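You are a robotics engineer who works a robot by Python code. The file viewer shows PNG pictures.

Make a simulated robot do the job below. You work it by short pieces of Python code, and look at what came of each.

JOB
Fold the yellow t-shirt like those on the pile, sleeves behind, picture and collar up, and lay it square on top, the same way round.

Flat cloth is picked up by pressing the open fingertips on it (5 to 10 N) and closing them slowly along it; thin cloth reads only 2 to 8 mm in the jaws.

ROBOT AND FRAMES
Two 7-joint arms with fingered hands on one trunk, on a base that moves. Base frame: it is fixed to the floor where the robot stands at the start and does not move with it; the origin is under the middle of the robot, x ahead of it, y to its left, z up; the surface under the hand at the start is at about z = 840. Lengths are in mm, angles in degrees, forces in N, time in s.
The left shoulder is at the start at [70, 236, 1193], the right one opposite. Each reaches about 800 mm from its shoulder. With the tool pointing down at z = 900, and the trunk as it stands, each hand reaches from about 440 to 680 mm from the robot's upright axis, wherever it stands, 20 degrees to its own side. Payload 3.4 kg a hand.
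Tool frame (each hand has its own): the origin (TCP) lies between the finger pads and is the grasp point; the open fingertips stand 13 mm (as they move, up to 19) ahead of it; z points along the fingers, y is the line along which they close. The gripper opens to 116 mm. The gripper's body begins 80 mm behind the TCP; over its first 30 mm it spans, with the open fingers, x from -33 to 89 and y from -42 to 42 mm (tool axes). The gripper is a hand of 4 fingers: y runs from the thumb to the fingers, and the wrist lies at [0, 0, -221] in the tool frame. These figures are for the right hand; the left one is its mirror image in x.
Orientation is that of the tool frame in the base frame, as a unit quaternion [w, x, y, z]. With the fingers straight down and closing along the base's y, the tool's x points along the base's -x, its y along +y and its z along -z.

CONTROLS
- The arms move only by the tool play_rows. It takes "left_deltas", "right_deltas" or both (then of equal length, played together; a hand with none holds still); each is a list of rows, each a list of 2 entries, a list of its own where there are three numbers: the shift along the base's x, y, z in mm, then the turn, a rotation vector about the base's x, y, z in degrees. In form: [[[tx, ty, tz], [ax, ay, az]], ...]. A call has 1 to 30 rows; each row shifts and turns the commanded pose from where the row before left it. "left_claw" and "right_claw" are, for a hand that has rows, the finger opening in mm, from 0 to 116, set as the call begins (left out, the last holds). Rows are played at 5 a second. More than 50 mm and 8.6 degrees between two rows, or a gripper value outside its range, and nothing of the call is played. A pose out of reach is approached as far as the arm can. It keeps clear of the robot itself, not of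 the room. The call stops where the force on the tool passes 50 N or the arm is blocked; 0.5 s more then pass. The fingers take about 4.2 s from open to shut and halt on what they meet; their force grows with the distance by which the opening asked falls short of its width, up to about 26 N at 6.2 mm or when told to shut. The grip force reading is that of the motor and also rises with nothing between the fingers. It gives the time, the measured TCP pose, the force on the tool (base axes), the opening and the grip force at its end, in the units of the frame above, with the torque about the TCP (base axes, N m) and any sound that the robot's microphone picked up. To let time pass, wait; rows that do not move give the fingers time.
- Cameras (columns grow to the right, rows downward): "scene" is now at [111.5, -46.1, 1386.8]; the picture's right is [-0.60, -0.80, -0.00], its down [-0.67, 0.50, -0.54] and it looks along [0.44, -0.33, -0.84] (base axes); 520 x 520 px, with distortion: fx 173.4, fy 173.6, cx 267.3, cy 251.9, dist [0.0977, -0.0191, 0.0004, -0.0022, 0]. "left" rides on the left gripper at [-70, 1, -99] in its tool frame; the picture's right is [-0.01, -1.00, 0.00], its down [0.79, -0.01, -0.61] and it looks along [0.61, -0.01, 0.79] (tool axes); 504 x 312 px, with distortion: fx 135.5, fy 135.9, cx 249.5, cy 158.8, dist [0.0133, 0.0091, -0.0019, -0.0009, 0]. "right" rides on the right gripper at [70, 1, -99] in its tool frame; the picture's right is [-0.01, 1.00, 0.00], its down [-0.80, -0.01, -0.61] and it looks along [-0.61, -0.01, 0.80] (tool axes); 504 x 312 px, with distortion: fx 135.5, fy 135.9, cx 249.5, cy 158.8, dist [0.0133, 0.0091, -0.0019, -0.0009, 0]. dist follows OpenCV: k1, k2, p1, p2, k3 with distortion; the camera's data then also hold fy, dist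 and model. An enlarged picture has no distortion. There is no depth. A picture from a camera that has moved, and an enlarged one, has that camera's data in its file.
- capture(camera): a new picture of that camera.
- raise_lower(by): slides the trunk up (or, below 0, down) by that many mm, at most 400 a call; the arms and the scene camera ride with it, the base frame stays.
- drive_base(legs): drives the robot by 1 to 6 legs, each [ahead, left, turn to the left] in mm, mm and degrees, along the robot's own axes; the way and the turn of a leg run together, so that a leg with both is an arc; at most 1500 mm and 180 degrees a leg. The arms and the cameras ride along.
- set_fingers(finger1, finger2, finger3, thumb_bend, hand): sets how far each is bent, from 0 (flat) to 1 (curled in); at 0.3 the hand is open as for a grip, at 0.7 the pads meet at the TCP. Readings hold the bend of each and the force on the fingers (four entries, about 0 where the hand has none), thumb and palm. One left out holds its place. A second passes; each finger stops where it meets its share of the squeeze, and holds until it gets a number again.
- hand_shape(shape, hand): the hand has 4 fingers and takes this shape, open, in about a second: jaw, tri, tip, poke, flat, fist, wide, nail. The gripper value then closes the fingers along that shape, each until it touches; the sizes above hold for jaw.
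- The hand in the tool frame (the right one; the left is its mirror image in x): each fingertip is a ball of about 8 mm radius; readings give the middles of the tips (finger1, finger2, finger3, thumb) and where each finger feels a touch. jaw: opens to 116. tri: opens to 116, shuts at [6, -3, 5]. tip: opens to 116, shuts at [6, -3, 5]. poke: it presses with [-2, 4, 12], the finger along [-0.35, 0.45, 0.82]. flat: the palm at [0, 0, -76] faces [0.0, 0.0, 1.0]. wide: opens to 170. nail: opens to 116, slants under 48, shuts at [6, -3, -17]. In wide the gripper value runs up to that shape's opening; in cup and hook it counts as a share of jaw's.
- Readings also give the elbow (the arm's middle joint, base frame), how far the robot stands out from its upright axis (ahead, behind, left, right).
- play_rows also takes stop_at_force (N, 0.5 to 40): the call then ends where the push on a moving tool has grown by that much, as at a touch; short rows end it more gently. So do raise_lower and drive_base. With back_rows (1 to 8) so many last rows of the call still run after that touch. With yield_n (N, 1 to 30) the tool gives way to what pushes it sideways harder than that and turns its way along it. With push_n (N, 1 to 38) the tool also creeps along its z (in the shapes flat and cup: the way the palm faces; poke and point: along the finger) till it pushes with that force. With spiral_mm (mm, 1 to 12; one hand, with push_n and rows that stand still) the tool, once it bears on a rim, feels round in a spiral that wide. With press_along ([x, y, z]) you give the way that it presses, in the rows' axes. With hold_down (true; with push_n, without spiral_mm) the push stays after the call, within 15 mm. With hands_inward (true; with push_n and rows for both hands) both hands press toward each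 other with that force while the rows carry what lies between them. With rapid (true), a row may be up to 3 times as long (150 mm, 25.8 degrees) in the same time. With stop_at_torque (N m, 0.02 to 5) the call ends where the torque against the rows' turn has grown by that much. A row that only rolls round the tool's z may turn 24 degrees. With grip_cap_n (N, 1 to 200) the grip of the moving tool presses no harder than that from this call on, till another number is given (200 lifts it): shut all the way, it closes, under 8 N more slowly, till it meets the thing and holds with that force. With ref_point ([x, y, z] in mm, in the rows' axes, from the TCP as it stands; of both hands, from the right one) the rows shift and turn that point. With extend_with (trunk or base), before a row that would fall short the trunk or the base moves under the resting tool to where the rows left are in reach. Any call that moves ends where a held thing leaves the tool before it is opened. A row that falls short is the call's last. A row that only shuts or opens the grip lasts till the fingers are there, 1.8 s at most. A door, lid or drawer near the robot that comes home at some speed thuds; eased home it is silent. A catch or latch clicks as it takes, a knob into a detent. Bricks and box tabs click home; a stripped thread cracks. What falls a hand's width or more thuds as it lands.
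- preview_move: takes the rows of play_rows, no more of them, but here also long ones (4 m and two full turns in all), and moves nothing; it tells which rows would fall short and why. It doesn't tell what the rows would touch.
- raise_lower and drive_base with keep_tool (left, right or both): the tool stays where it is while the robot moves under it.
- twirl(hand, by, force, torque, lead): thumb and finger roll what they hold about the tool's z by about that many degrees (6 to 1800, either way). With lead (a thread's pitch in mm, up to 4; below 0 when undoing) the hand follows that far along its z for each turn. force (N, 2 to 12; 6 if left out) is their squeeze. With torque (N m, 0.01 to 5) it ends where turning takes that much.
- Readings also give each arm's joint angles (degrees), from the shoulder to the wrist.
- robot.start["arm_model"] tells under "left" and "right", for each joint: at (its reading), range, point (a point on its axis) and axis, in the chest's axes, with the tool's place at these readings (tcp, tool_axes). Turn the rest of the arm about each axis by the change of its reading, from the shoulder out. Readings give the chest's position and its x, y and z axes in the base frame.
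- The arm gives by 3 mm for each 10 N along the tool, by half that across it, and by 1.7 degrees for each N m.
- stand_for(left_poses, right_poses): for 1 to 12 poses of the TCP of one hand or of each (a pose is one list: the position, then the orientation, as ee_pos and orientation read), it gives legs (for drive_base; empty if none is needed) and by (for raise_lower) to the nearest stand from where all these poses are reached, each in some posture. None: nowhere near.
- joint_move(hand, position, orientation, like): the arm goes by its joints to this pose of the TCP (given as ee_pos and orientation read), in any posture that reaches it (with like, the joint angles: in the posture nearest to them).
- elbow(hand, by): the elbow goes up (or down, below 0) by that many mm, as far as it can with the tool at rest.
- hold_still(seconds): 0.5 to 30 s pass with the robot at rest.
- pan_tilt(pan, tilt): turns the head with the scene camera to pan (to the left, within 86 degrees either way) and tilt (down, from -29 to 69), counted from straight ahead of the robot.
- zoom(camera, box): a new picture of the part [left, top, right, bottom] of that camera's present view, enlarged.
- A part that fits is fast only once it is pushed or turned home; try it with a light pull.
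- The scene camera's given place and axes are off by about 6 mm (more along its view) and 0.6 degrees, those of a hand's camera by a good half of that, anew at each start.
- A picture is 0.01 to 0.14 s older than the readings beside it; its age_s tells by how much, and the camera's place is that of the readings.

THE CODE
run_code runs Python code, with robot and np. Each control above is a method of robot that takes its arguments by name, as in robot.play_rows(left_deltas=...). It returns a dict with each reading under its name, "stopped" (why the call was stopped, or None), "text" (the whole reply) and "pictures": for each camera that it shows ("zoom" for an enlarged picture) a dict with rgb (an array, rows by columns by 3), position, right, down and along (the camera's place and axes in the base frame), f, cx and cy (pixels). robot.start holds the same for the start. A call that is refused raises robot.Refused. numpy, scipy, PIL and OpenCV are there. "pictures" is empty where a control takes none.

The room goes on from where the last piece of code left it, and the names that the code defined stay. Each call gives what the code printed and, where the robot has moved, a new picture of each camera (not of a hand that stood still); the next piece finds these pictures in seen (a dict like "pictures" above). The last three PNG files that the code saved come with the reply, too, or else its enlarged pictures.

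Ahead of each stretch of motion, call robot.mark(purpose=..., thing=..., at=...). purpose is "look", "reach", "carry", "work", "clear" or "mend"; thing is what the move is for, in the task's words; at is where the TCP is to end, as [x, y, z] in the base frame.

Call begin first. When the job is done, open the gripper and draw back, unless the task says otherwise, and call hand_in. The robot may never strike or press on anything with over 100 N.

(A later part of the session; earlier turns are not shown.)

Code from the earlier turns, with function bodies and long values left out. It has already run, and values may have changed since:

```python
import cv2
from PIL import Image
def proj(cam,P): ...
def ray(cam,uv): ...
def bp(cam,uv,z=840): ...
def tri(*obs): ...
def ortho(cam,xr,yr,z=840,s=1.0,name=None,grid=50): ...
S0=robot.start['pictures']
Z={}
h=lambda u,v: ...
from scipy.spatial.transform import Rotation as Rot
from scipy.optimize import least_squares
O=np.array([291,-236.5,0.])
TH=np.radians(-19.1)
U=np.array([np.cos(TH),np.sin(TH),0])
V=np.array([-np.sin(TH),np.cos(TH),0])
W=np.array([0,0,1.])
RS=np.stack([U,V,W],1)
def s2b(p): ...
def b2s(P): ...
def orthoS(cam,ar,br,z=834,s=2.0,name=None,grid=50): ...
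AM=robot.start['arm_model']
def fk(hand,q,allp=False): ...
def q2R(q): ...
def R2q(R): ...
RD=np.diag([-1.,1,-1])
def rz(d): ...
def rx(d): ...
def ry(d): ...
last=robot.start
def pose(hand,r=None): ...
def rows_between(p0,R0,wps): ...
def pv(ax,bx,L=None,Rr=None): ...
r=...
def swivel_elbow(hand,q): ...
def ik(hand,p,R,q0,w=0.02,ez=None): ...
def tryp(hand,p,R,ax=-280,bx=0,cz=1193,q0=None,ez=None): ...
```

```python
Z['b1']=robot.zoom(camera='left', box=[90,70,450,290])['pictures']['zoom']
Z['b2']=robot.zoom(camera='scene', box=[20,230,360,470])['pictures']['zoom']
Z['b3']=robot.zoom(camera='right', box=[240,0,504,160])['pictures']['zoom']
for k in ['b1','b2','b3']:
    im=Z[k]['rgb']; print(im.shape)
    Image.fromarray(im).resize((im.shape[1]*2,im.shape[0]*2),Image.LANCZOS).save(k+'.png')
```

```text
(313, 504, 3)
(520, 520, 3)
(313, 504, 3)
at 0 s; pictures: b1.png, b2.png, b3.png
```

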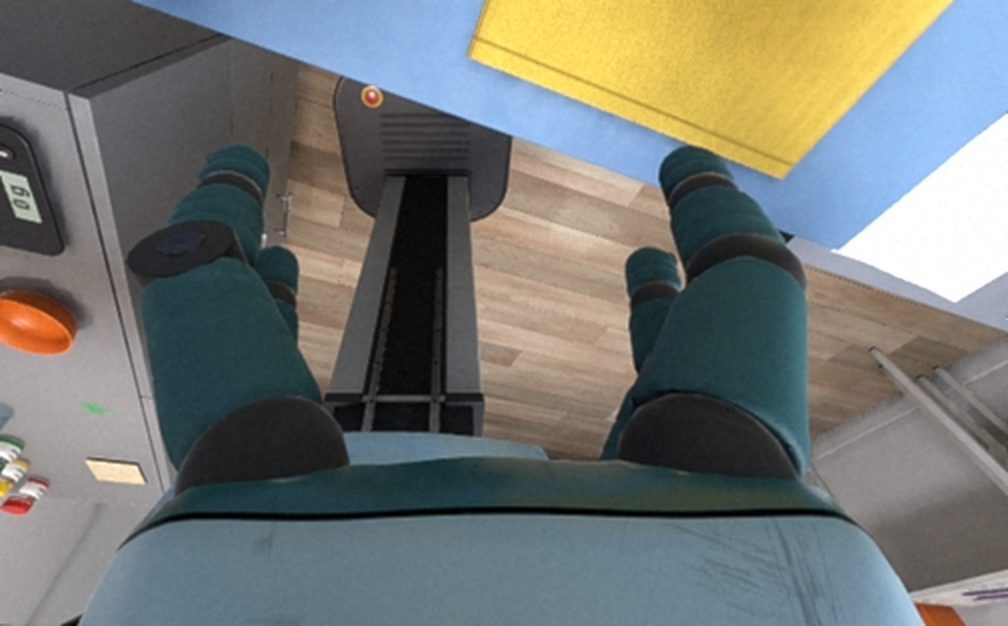

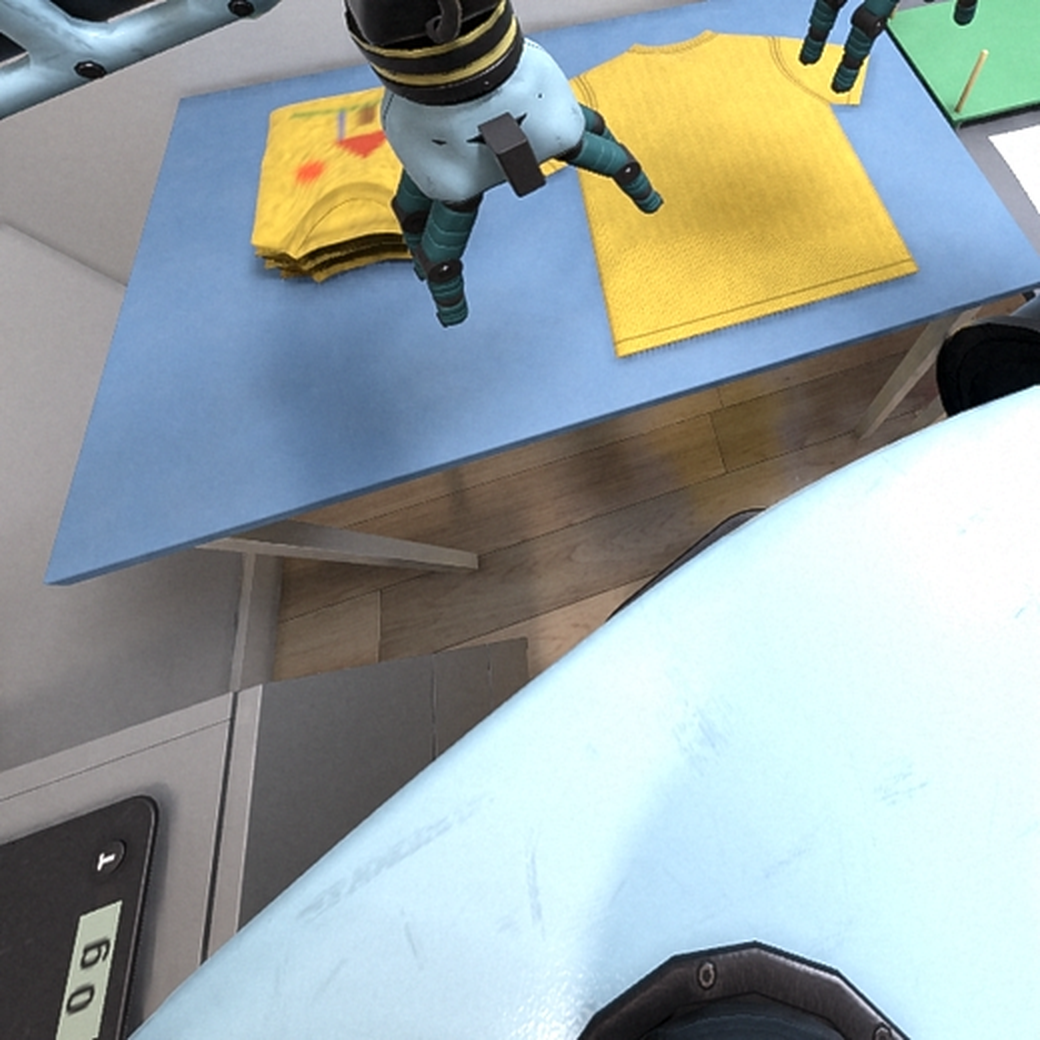

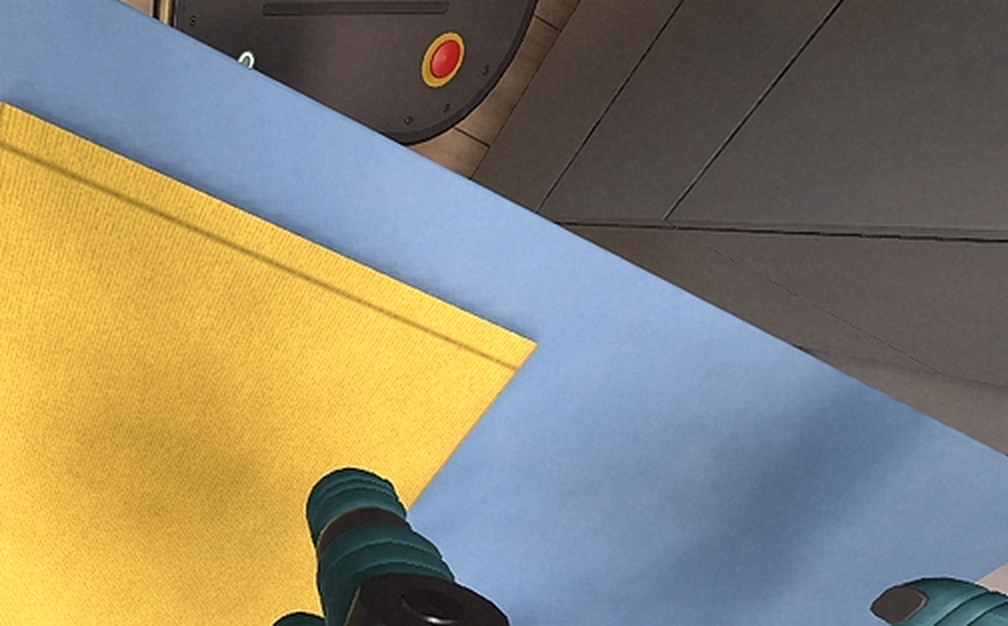

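```python
orthoS(S0['scene'],(-800,400),(-700,900),z=0,s=0.65,name='o1.png',grid=100)
orthoS(S0['left'],(-1200,100),(-700,900),z=0,s=0.65,name='o2.png',grid=100)
print('estop',tri((Z['b1'],h(371,96)),(Z['b3'],h(443,59))))
print('legL',b2s(bp(Z['b2'],[h(478,569)],0)).round(),'legR',b2s(bp(Z['b2'],[h(858,438)],0)).round())
print('cab corner',b2s(bp(Z['b2'],[h(527,640)],0)).round())
print('cab top',b2s(tri((Z['b2'],h(262,686)),(Z['b1'],h(88,97)))[0]).round(),tri((Z['b2'],h(262,686)),(Z['b1'],h(88,97))))
print('table',b2s(bp(Z['b2'],[h(47,579),h(181,98),h(1030,283)],831)).round())
ortho(S0['left'],(-500,400),(-500,500),z=230,s=1,name='o3.png')
```

```text
estop (array([133.1, 134.4, 191.1]), [0.2, 0.2])
legL [[-14. 616.   0.]] legR [[ -13. -239.    0.]]
cab corner [[-166.  534.    0.]]
cab top [-169.  507.  788.] (array([296.9, 297.5, 787.6]), [1.9, 1.9])
table [[ -44.  658.  831.]
 [ 535.  660.  831.]
 [ -53. -266.  831.]]
at 0 s; pictures: o1.png, o2.png, o3.png
```

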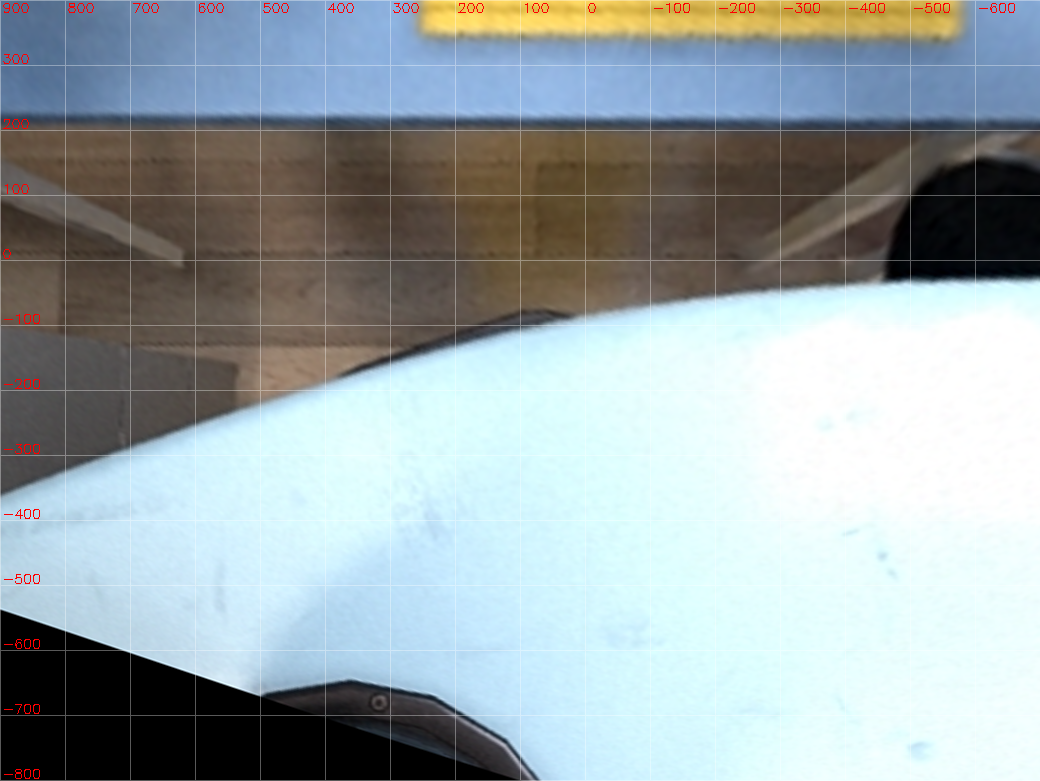

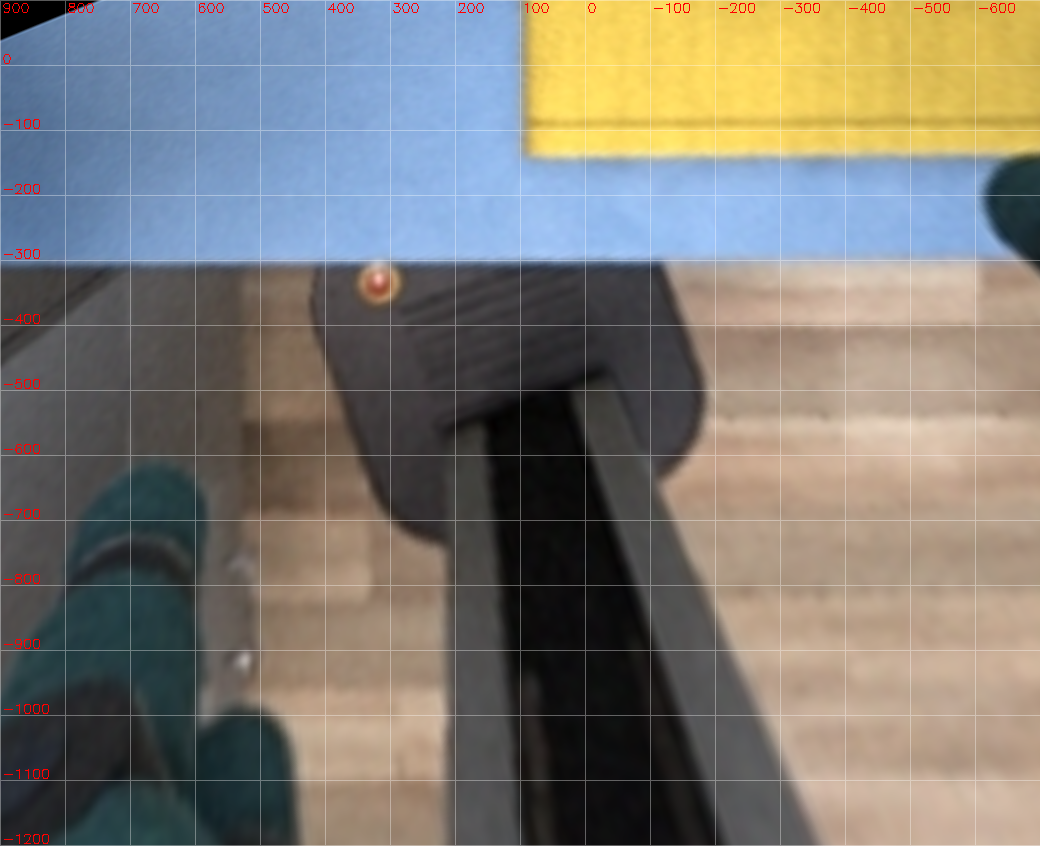

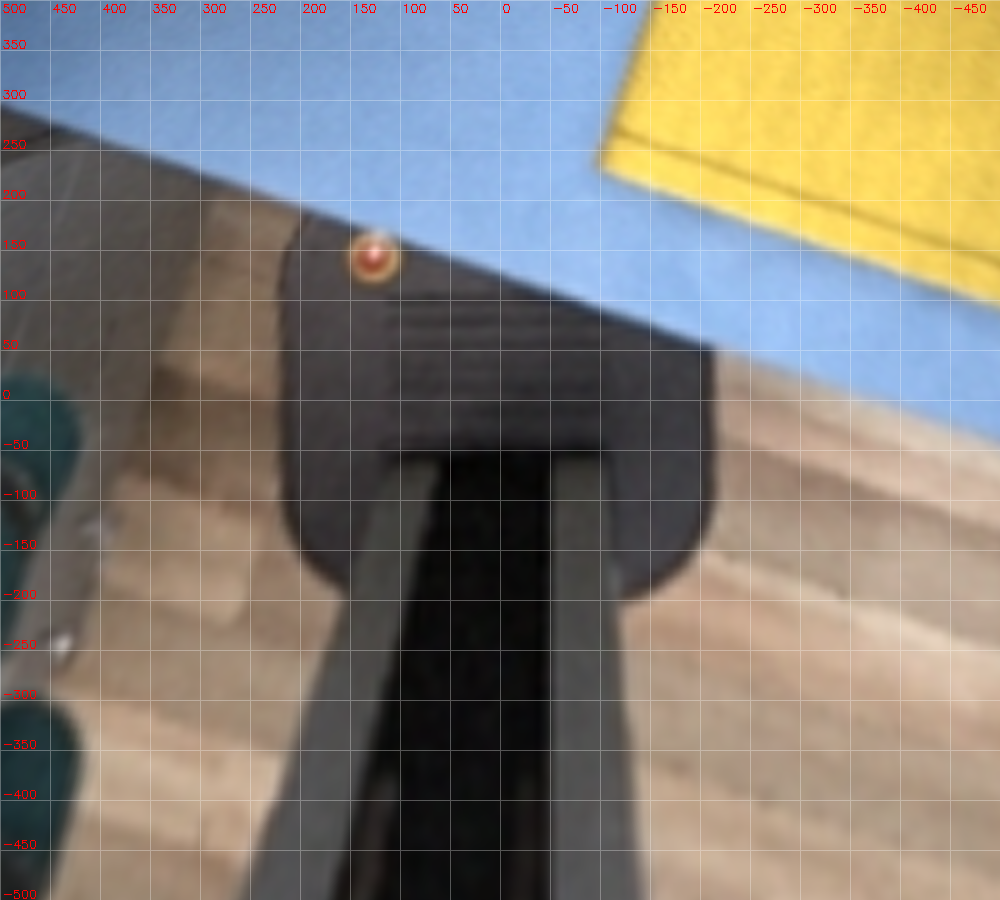

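```python
Z['g1']=robot.zoom(camera='scene', box=[300,140,420,240])['pictures']['zoom']
Z['g2']=robot.zoom(camera='right', box=[0,70,180,180])['pictures']['zoom']
for k in ['g1','g2']:
    im=Z[k]['rgb']; Image.fromarray(im).resize((im.shape[1]*2,im.shape[0]*2),Image.LANCZOS).save(k+'.png')
r=ray(Z['b1'],[h(400,395),h(430,433)]); c=Z['b1']['position']
for x in (-55,0,50,100,130): print(x,(c+r*((x-c[0])/r[:,0])[:,None]).round().tolist())
qa=np.array(last['right_joint angles'])
qb=tryp('right',(329,-220,930),RD,ax=-250,bx=10,ez=-50)
for t in np.linspace(0,1,9):
    T,RT,pts=fk('right',qa+(qb-qa)*t,True); print((T+[-250,10,1193]).round(),RT[:,2].round(2),pts[3].round())
```

```text
-55 [[-55.0, 1.0, 890.0], [-55.0, -41.0, 941.0]]
0 [[0.0, -7.0, 925.0], [0.0, -44.0, 970.0]]
50 [[50.0, -14.0, 957.0], [50.0, -47.0, 997.0]]
100 [[100.0, -21.0, 989.0], [100.0, -49.0, 1023.0]]
130 [[130.0, -25.0, 1008.0], [130.0, -51.0, 1039.0]]
right (329, -220, 930) q [  76.   34.  -74.   67. -104.   93.  121.] err 0.0 elbow [ 305. -363.  -50.]
[  89. -355. 1101.] [ 0.  0. -1.] [  66. -496.   86.]
[ 120. -371. 1081.] [ 0.05  0.12 -0.99] [  77. -506.   43.]
[ 151. -376. 1053.] [ 0.07  0.22 -0.97] [  98. -507.    4.]
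[ 183. -367. 1020.] [ 0.06  0.29 -0.96] [ 128. -501.  -30.]
[ 214. -345.  988.] [ 0.04  0.32 -0.95] [ 163. -486.  -54.]
[ 245. -315.  960.] [ 0.    0.31 -0.95] [ 202. -464.  -68.]
[ 274. -280.  940.] [-0.03  0.25 -0.97] [ 240. -436.  -72.]
[ 301. -247.  929.] [-0.03  0.15 -0.99] [ 275. -402.  -65.]
[ 329. -220.  930.] [-0.  0. -1.] [ 305. -363.  -50.]
at 0 s; pictures: g1.png, g2.png
```

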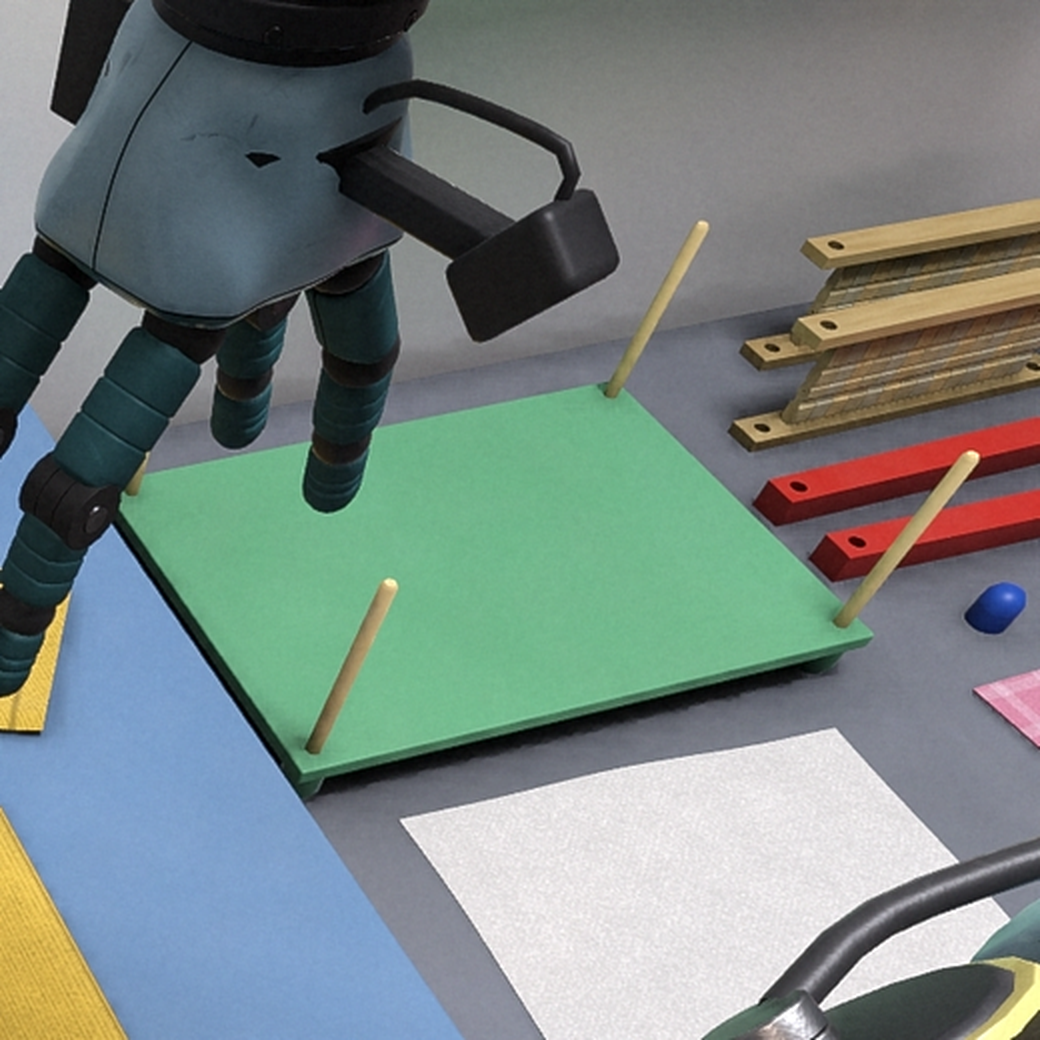

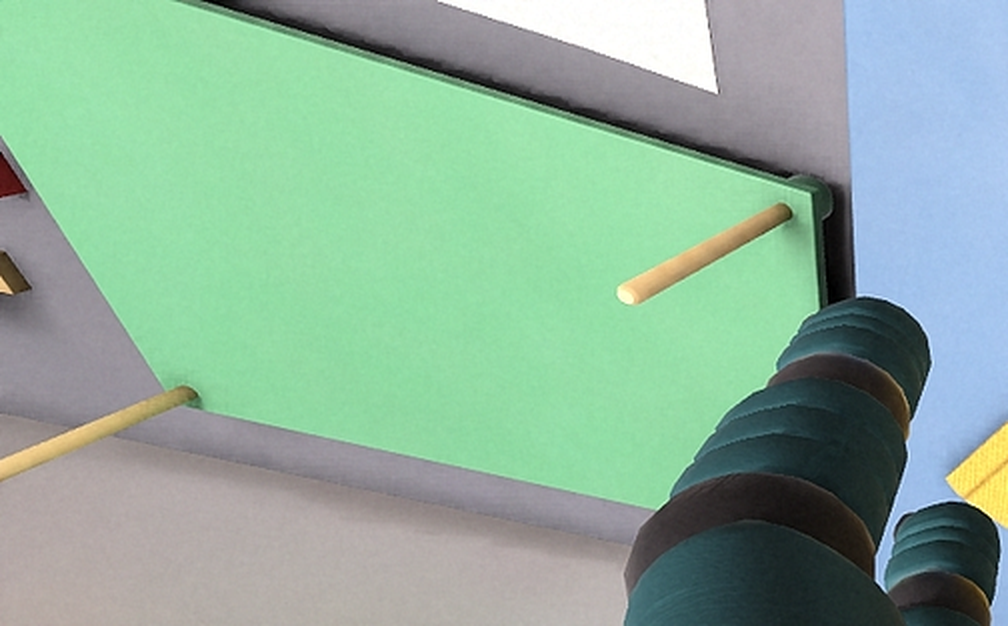

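```python
P,e=tri((Z['g1'],h(390,584)),(Z['g2'],h(627,293))); print('peg top',b2s(P).round(),e)
P,e=tri((Z['g1'],h(314,750)),(Z['g2'],h(786,211))); print('peg foot',b2s(P).round(),e)
def leg_to(ax,bx,hd):
    x,y,h0=last['robot x, y, heading']
    T=s2b([ax,bx,0]); d=(rz(-h0)@(T-np.array([x,y,0])))[:2]
    dth=np.degrees(TH)+hd-h0; t=np.radians(dth)
    if abs(t)>1e-3:
        M=np.array([[np.sin(t)/t,-(1-np.cos(t))/t],[(1-np.cos(t))/t,np.sin(t)/t]]); d=np.linalg.solve(M,d)
    return [round(float(d[0]),1),round(float(d[1]),1),round(float(dth),1)]
def show(r):
    global last
    last=r
    print('t',r['clock'],'stopped',r['stopped'])
    for hd in ('left','right'):
        p,R=pose(hd,r); Rs=RS.T@R
        print(' ',hd,b2s(p).round(1),'z',Rs[:,2].round(2),'x',Rs[:,0].round(2),'F',r[hd+'_force'],'w',r[hd+'_grip_width'],'gf',r[hd+'_gripper_force'],'ff',r[hd+'_finger forces'],'q',np.round(r[hd+'_joint angles']).tolist(),'el',b2s(r[hd+'_elbow']).round())
    x,y,h0=r['robot x, y, heading']; print('  base',b2s([x,y,0]).round(1),round(h0-np.degrees(TH),1),'chest z',r['chest position'][2])
    for k in r:
        if any(s in k for s in('short','sound','heard','note','warn')): print('  ',k,r[k])
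leg=leg_to(-250,10,0); print(leg)
robot.mark(purpose='reach',thing='yellow t-shirt',at=s2b([329,-220,980]).round().tolist())
r=robot.drive_base(legs=[leg]); show(r)
r=robot.pan_tilt(pan=0,tilt=55); show(r)
```

```text
peg top [ 272. -402.  847.] [2.6, 2.6]
peg foot [ 258. -386.  748.] [1.8, 1.8]
[78.7, -134.3, -19.1]
t 2.2 stopped None
  left [  86.2  -56.2 1089. ] z [-0.  0. -1.] x [-1.  0.  0.] F [0.1, 0.5, -0.4] w 116.0 gf 0.1 ff [0.1, 0.0, 0.0, 0.0, 0.0, 0.0] q [105.0, 6.0, -83.0, 99.0, -74.0, 96.0, 4.0] el [  80.  246. 1270.]
  right [  86.7 -358.9 1098.9] z [-0.  0. -1.] x [-1.  0.  0.] F [0.1, -0.5, -0.3] w 116.0 gf 0.0 ff [0.1, 0.0, 0.0, 0.0, 0.1, 0.0] q [20.0, 107.0, -3.0, 123.0, -66.0, 96.0, 121.0] el [-188. -488. 1279.]
  base [-254.9    6.9    0. ] -0.2 chest z 1193.2
t 3.6 stopped None
  left [  86.7  -57.4 1088.8] z [-0.  0. -1.] x [-1.  0.  0.] F [0.2, 0.2, 0.1] w 116.0 gf 0.3 ff [0.1, 0.1, 0.0, 0.0, 0.0, 0.0] q [105.0, 6.0, -83.0, 98.0, -74.0, 96.0, 4.0] el [  80.  246. 1270.]
  right [  87.2 -360.1 1098.3] z [-0.  0. -1.] x [-1.  0.  0.] F [0.6, -0.3, 0.2] w 116.0 gf 0.1 ff [0.0, 0.0, 0.1, 0.0, 0.0, 0.1] q [20.0, 107.0, -3.0, 123.0, -66.0, 96.0, 121.0] el [-188. -488. 1278.]
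  base [-254.9    6.9    0. ] -0.2 chest z 1193.2
at 4 s; pictures: scene, right, left
```

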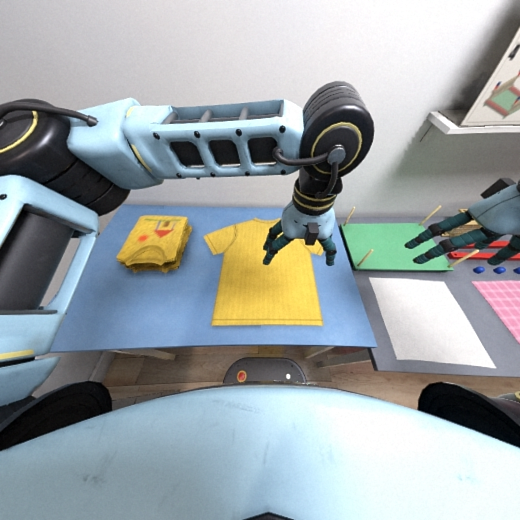

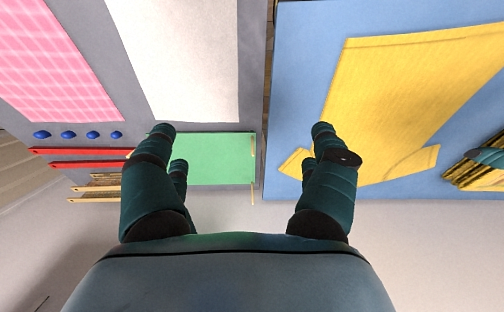

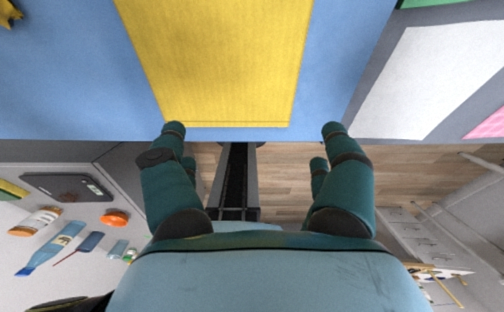

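```python
def zoomS(camera,ar,br,z=834,pad=4,cam=None):
    cam=cam or robot.capture(camera=camera)['pictures'][camera]
    pts=np.array([s2b([a,b,z]) for a in np.linspace(*ar,5) for b in np.linspace(*br,5)])
    uv=proj(cam,pts); uv=uv[uv[:,0]>-1e3]; H,Wd=cam['rgb'].shape[:2]
    box=[max(0,uv[:,0].min()-pad),max(0,uv[:,1].min()-pad),min(Wd,uv[:,0].max()+pad),min(H,uv[:,1].max()+pad)]
    return robot.zoom(camera=camera,box=[int(b) for b in box])['pictures']['zoom']
def big(cam,name,k=2):
    im=cam['rgb']; Image.fromarray(im).resize((im.shape[1]*k,im.shape[0]*k),Image.LANCZOS).save(name)
Z['pile2']=zoomS('scene',(130,440),(280,530),z=870); big(Z['pile2'],'o1.png')
Z['sh2']=zoomS('scene',(-30,480),(-290,290)); orthoS(Z['sh2'],(-70,530),(-320,320),s=1.5,name='o2.png')
orthoS(seen['right'],(-70,530),(-320,520),s=1.25,name='o3.png')
```

```text
at 4 s; pictures: o1.png, o2.png, o3.png
```

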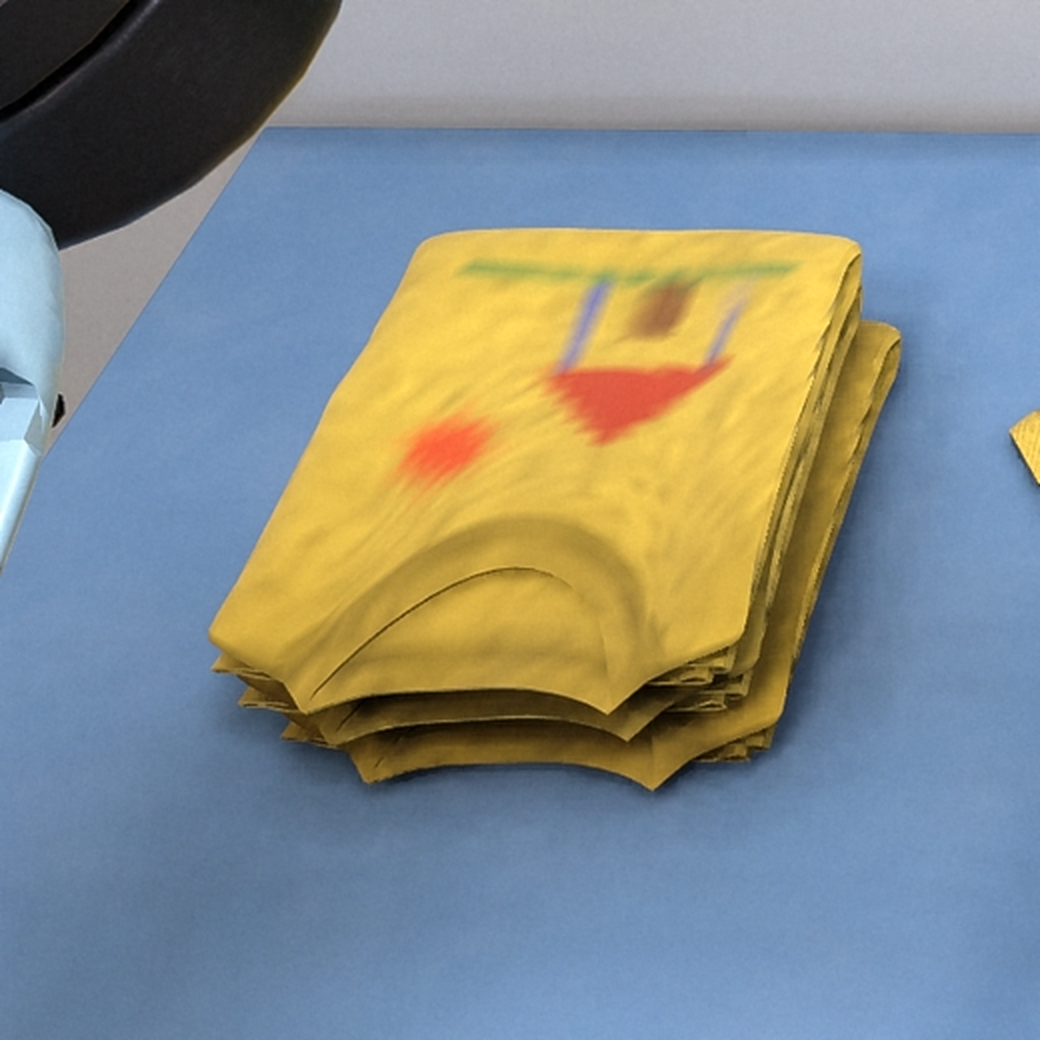

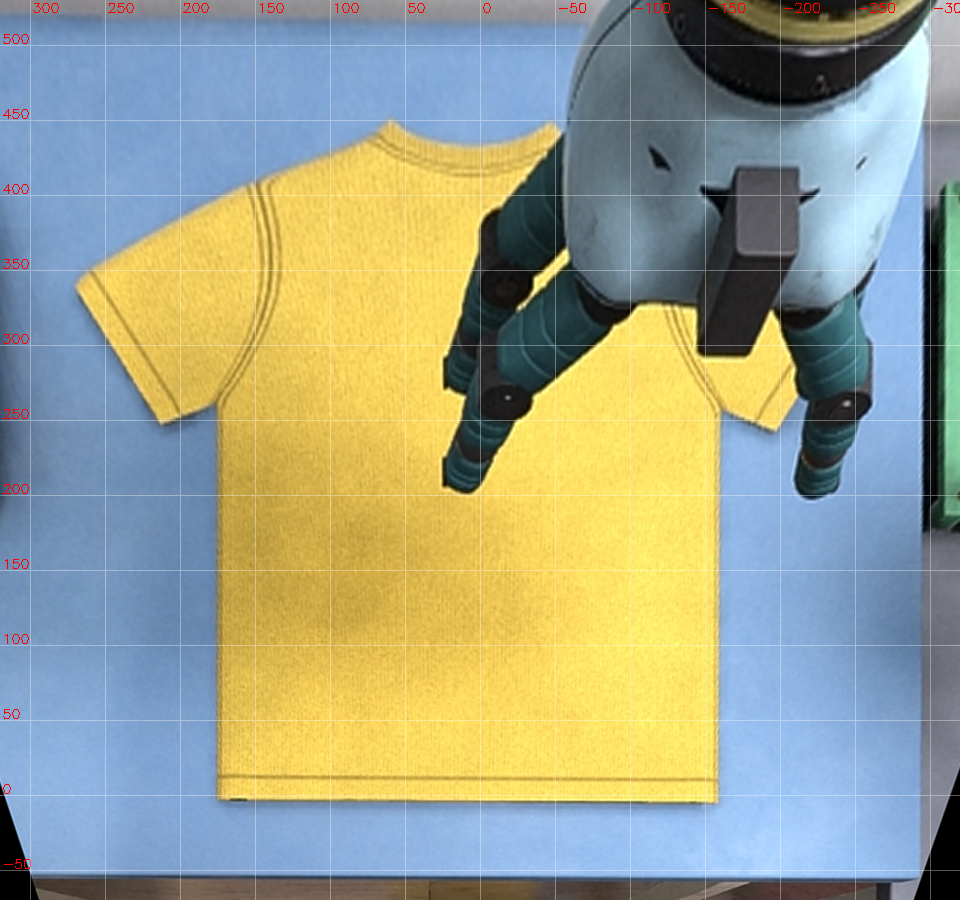

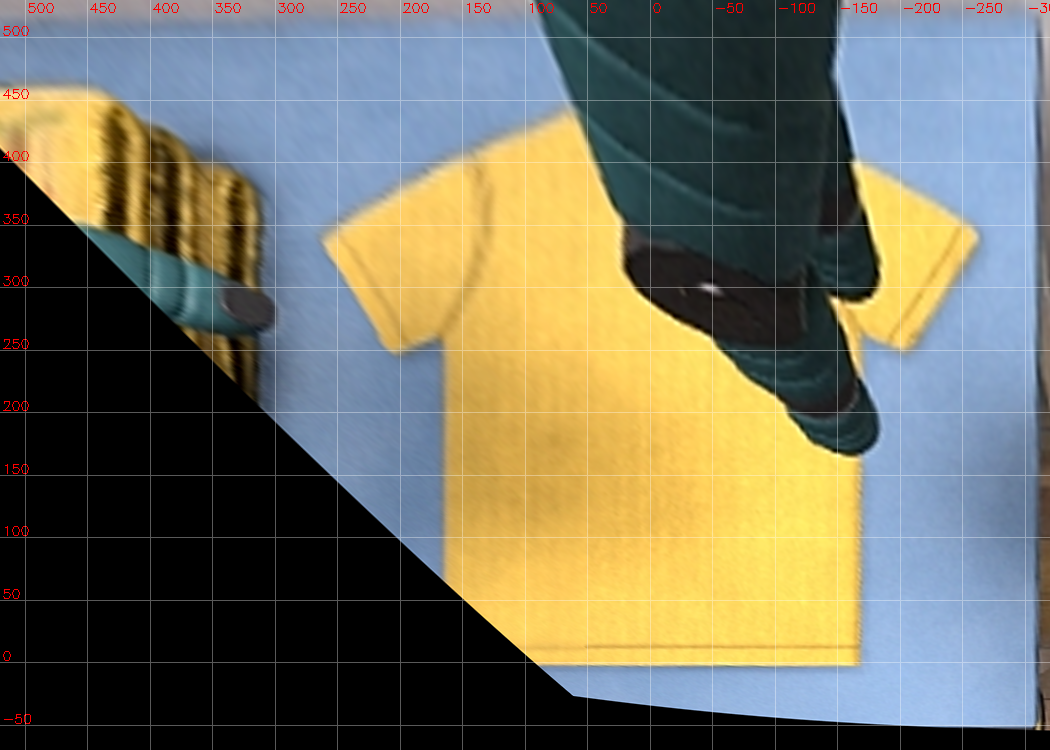

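```python
from scipy.interpolate import PchipInterpolator, CubicSpline
from scipy.spatial.transform import Slerp
def T(yaw=0,lean_b=0,lean_a=0):
    # tool pointing down; yaw about z; lean_b: wrist leans toward +b; lean_a: wrist leans toward +a (shirt frame)
    return ry(lean_a)@rx(-lean_b)@rz(yaw)@RD
def spose(hand):
    p,R=pose(hand); return b2s(p),RS.T@R
def sample(hand,wps,n,ease=True,ts=None,start=None):
    p0,R0=start or spose(hand)
    P=np.array([p0]+[w[0] for w in wps],float); Rs=Rot.from_matrix([R0]+[w[1] for w in wps])
    if ts is None:
        d=np.maximum(np.linalg.norm(np.diff(P,axis=0),axis=1),np.degrees((Rs[1:]*Rs[:-1].inv()).magnitude())*4)+1e-3
        ts=np.r_[0,np.cumsum(d)]/d.sum()
    else: ts=np.r_[0,ts]
    t=np.arange(1,n+1)/n
    if ease: t=t-0.6*np.sin(2*np.pi*t)/(2*np.pi)
    t=np.clip(t,0,1)
    return list(zip(PchipInterpolator(ts,P)(t),Slerp(ts,Rs)(t).as_matrix()))
def torows(hand,pts,start=None):
    p0,R0=start or spose(hand)
    rows=rows_between(s2b(p0),RS@R0,[(s2b(p),RS@R) for p,R in pts])
    mx=max(np.linalg.norm(r[0]) for r in rows); mr=max(np.linalg.norm(r[1]) for r in rows)
    return rows,round(mx,1),round(mr,1)
def mk(L=None,R=None,n=10,ease=True,ts=None):
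    kw={}
    for hand,w in (('left',L),('right',R)):
        if w is None: continue
        rows,mx,mr=torows(hand,sample(hand,w,n,ease,ts)); kw[hand+'_deltas']=rows
        if mx>50 or mr>8.6: print('TOO FAST',hand,mx,mr)
    return kw
def pre(kw):
    r=robot.preview_move(**kw); print(r['text'][:900]); return r
pre(mk(L=[((22,-137,885),T())],R=[((100,-300,960),T()),((322,-226,885),T())],n=16));
pre(mk(L=[((22,-137,885),T())],R=[((322,-226,885),T())],n=16));
pre(mk(L=[((22,-137,885),T())],R=[((90,-300,900),T()),((322,-226,885),T())],n=16));
```

```text
every row is in reach
left fingertips at the last pose, as now bent (base frame): [[306.0, -315.0, 880.0], [270.0, -303.0, 880.0], [227.0, -428.0, 880.0], [263.0, -440.0, 880.0]]
right fingertips at the last pose, as now bent (base frame): [[524.0, -485.0, 881.0], [560.0, -497.0, 881.0], [517.0, -622.0, 881.0], [481.0, -610.0, 881.0]]
right hand would fall short: row 13, 14, 15, 16 (row 13: joint 1, 2 at its end (1 is at the shoulder); short by 11.0 mm and 0.0 degrees; another posture of the arm reaches the last pose; with extend_with the robot looks for a place from which the rows are in reach)
left fingertips at the last pose, as now bent (base frame): [[306.0, -315.0, 880.0], [270.0, -303.0, 880.0], [227.0, -428.0, 880.0], [263.0, -440.0, 880.0]]
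right fingertips at the last pose, as now bent (base frame): [[524.0, -485.0, 881.0], [560.0, -497.0, 881.0], [517.0, -622.0, 881.0], [481.0, -610.0, 881.0]]
every row is in reach
left fingertips at the last pose, as now bent (base frame): [[306.0, -315.0, 880.0], [270.0, -303.0, 880.0], [227.0, -428.0, 880.0], [263.0, -440.0, 880.0]]
right fingertips at the last pose, as now bent (base frame): [[524.0, -485.0, 881.0], [560.0, -498.0, 881.0], [517.0, -622.0, 881.0], [481.0, -610.0, 881.0]]
at 4 s; pictures: scene
```

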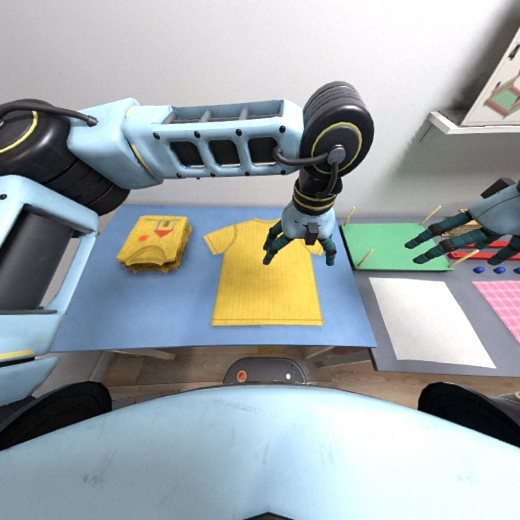

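```python
def prelong(L,R):
    kw={}
    for hand,w in (('left',L),('right',R)):
        if w is not None: kw[hand+'_deltas']=torows(hand,[(np.array(p,float),Rm) for p,Rm in w])[0]
    r=robot.preview_move(**kw); print([ (k,v) for k,v in r.items() if 'short' in k] or 'ok')
for lb,la in ((0,0),(0,-15),(15,-25),(25,-30)):
    prelong([((50,-100,980),T()),((22,-137,885),T()),((22,-130,845),T()),((22,-98,885),T(0,15)),((22,-62,856),T(0,35))],
        [((100,-300,960),T()),((322,-226,885),T()),((322,-215,845),T()),((322,-95,955),T(0,lb/2,la/2)),((322,25,856),T(0,lb,la))])
```

```text
[('right hand would fall short', 'row 2, 3, 4, 5 (row 2: joint 1, 2 at its end (1 is at the shoulder); short by 47.0 mm and 0.0 degrees; the last pose is in reach with the trunk moved by -100.0 mm; with extend_with the robot looks for a place from which the rows are in reach)')]
[('right hand would fall short', 'row 2, 3, 4, 5 (row 2: joint 1, 2 at its end (1 is at the shoulder); short by 47.0 mm and 0.0 degrees; another posture of the arm reaches the last pose; with extend_with the robot looks for a place from which the rows are in reach)')]
[('right hand would fall short', 'row 2, 3, 4, 5 (row 2: joint 1, 2 at its end (1 is at the shoulder); short by 47.0 mm and 0.0 degrees; the last pose is in reach with the trunk moved by -250.0 mm; with extend_with the robot looks for a place from which the rows are in reach)')]
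[('right hand would fall short', 'row 2, 3, 4, 5 (row 2: joint 1, 2 at its end (1 is at the shoulder); short by 47.0 mm and 0.0 degrees; no clear posture reaches the last pose from here; it does with the base 0.0 mm ahead and 100.0 to the left; it does with the tool turned by [25.0, -8.0, 15.0] degrees about the base axes; with extend_with the robot looks for a place from which the rows are in reach)')]
at 4 s; pictures: scene
```

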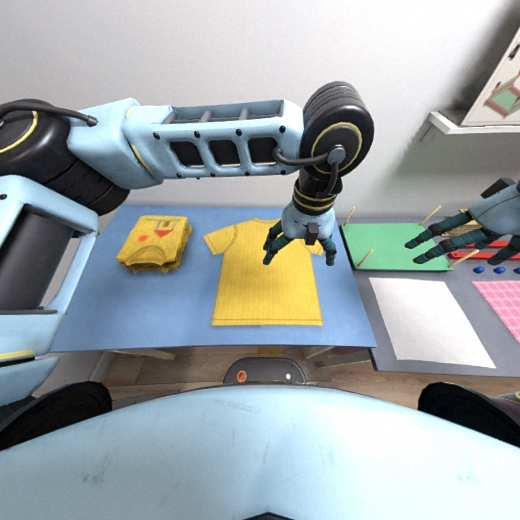

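```python
La=sample('left',[((22,-137,885),T())],16); Ra=sample('right',[((90,-295,925),T()),((322,-226,885),T())],16)
for lb,la in ((0,0),(0,-15),(15,-25),(25,-30)):
    prelong(La+[((22,-130,845),T()),((22,-98,885),T(0,15)),((22,-62,856),T(0,35))],
        Ra+[((322,-215,845),T()),((322,-95,955),T(0,lb/2,la/2)),((322,25,856),T(0,lb,la))])
print(np.array([p for p,_ in Ra]).round().tolist())
```

```text
ok
ok
ok
ok
[[87.0, -356.0, 1084.0], [87.0, -351.0, 1067.0], [87.0, -344.0, 1045.0], [88.0, -335.0, 1017.0], [88.0, -325.0, 985.0], [89.0, -312.0, 953.0], [90.0, -299.0, 929.0], [95.0, -286.0, 917.0], [118.0, -273.0, 906.0], [152.0, -261.0, 898.0], [191.0, -251.0, 892.0], [228.0, -243.0, 888.0], [260.0, -237.0, 886.0], [286.0, -232.0, 885.0], [306.0, -229.0, 885.0], [322.0, -226.0, 885.0]]
at 4 s; pictures: scene
```

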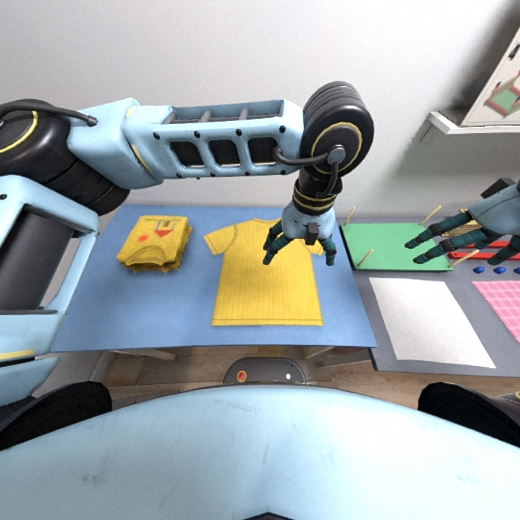

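```python
kw=mk(L=[((27,-134,880),T())],R=[((90,-295,925),T()),((326,-209,880),T())],n=16)
r=robot.preview_move(**kw); bad=[(k,v) for k,v in r.items() if 'short' in k]; print(bad)
if not bad:
    robot.mark(purpose='reach',thing='right sleeve and hem corner of the yellow t-shirt',at=s2b([326,-209,850]).round().tolist())
    r=robot.play_rows(**kw,left_claw=40,right_claw=42); show(r)
    print(r['left_fingertips'],r['right_fingertips'])
```

```text
[]
t 8.7 stopped None
  left [  26.  -132.4  880.5] z [-0.  0. -1.] x [-1.  0.  0.] F [0.0, -0.1, -0.6] w 38.7 gf 0.1 ff [0.1, 0.0, 0.0, 0.1, 0.0, 0.1] q [88.0, -12.0, -104.0, 93.0, -93.0, 76.0, 16.0] el [  76.  159. 1178.]
  right [ 324.3 -208.   880.5] z [-0.  0. -1.] x [-1.  0.  0.] F [0.1, 0.2, -0.1] w 41.1 gf 0.0 ff [0.1, 0.1, 0.0, 0.0, 0.0, 0.0] q [58.0, 25.0, -50.0, 66.0, -126.0, 99.0, 117.0] el [  42. -325. 1075.]
  base [-254.9    6.9    0. ] -0.2 chest z 1193.4
[[-19.0, 27.6, 4.8], [19.1, 28.4, 4.6], [19.0, -28.1, 4.7], [-18.9, -27.9, 5.2]] [[18.9, 28.4, 4.7], [-19.3, 27.9, 4.1], [-19.6, -29.2, 5.3], [19.1, -28.7, 5.4]]
at 9 s; pictures: scene, right, left
```

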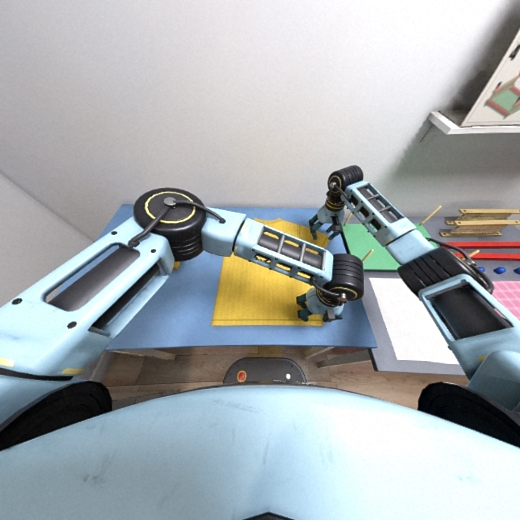

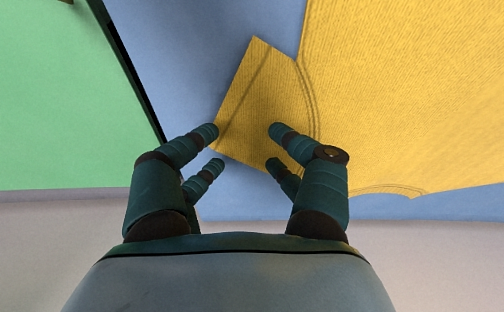

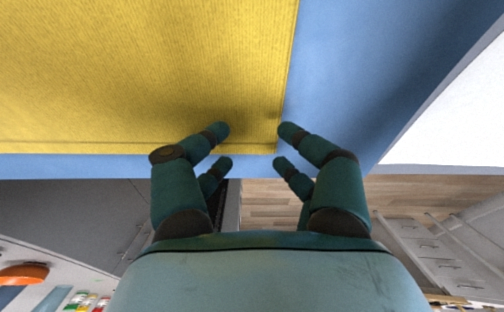

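```python
def tips(hand,r=None):
    r=r or last; p,R=pose(hand,r); return b2s(p+np.array(r[hand+'_fingertips'])@R.T)
def orthoT(cam,ar,br,name,z=834,s=4,pts=(),grid=20):
    im=orthoS(cam,ar,br,z=z,s=s,grid=grid)
    for p in pts: cv2.circle(im,(int((br[1]-p[1])*s),int((ar[1]-p[0])*s)),int(8*s),(255,0,0),1)
    Image.fromarray(im).save(name)
orthoT(seen['left'],(-40,140),(-220,-40),'o1.png',pts=tips('left'))
orthoT(seen['right'],(230,430),(-300,-100),'o2.png',pts=tips('right'))
```

```text
at 9 s; pictures: o1.png, o2.png
```

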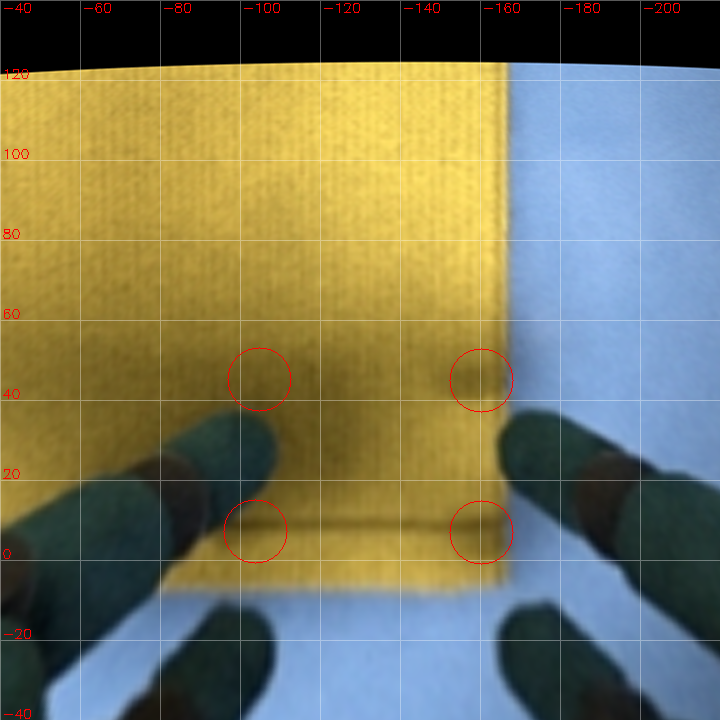

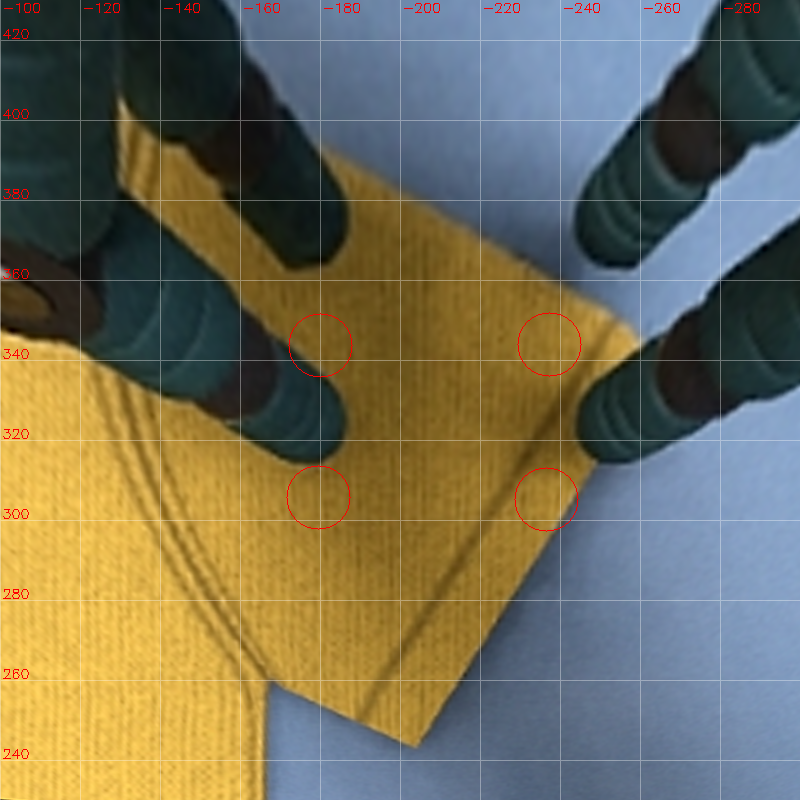

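```python
kw=mk(L=[((24,-133,853),T())],R=[((325,-209,853),T())],n=4)
r=robot.play_rows(**kw); show(r)
z0=[[0,0,0],[0,0,0]]
r=robot.play_rows(left_deltas=[z0]*3,right_deltas=[z0]*3,push_n=7); show(r); print(r['text'][-400:])
print(r['left_fingertips'],r['right_fingertips'])
```

```text
t 10.2 stopped None
  left [  23.7 -133.3  854.8] z [ 0.01 -0.   -1.  ] x [-1.   -0.   -0.01] F [1.3, 0.0, 5.9] w 39.0 gf 0.1 ff [0.1, 0.0, 0.1, 0.0, 0.1, 0.0] q [86.0, -13.0, -108.0, 91.0, -95.0, 74.0, 17.0] el [  73.  155. 1165.]
  right [ 325.3 -208.4  855.2] z [ 0. -0. -1.] x [-1. -0. -0.] F [-0.2, -0.5, 4.4] w 41.3 gf 0.1 ff [0.0, 0.1, 0.1, 0.0, 0.0, 0.1] q [57.0, 25.0, -51.0, 63.0, -128.0, 95.0, 116.0] el [  39. -321. 1068.]
  base [-254.9    6.9    0. ] -0.2 chest z 1193.6
t 11.2 stopped None
  left [  23.6 -133.2  854.9] z [ 0.01  0.   -1.  ] x [-1.   -0.   -0.01] F [1.8, 0.2, 7.3] w 38.7 gf 0.0 ff [0.0, 0.0, 0.0, 0.0, 0.0, 0.0] q [86.0, -13.0, -108.0, 91.0, -95.0, 74.0, 16.0] el [  73.  155. 1165.]
  right [ 325.3 -208.3  854.9] z [ 0. -0. -1.] x [-1. -0. -0.] F [-0.5, -1.0, 6.9] w 42.4 gf 0.1 ff [0.0, 0.0, 0.1, 0.1, 0.1, 0.1] q [57.0, 24.0, -51.0, 63.0, -128.0, 95.0, 116.0] el [  40. -320. 1068.]
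  base [-254.9    6.9    0. ] -0.2 chest z 1193.5
ow a turn about the tool's z of: [180.0, -160.0]
right joints allow a turn about the tool's z of: [60.0, -290.0]
trunk travel left (down, up): [-700.0, 240.0]
robot x, y, heading: [52.4, -146.6, -19.3]
stands out: [630.0, 260.0, 300.0, 410.0]
chest position: [54.7, -145.4, 1193.5]
chest axes: [[0.9438, -0.3306, -0.0018], [0.3306, 0.9438, 0.0008], [0.0014, -0.0014, 1.0]]
head pan, tilt: [0.0, 55.0]
[[-19.0, 27.6, 4.8], [19.1, 27.7, 5.1], [19.0, -28.1, 4.7], [-18.9, -27.9, 5.2]] [[19.1, 29.5, 4.7], [-18.7, 29.0, 4.1], [-19.6, -29.2, 5.3], [19.1, -28.7, 5.4]]
at 11 s; pictures: scene, right, left
```

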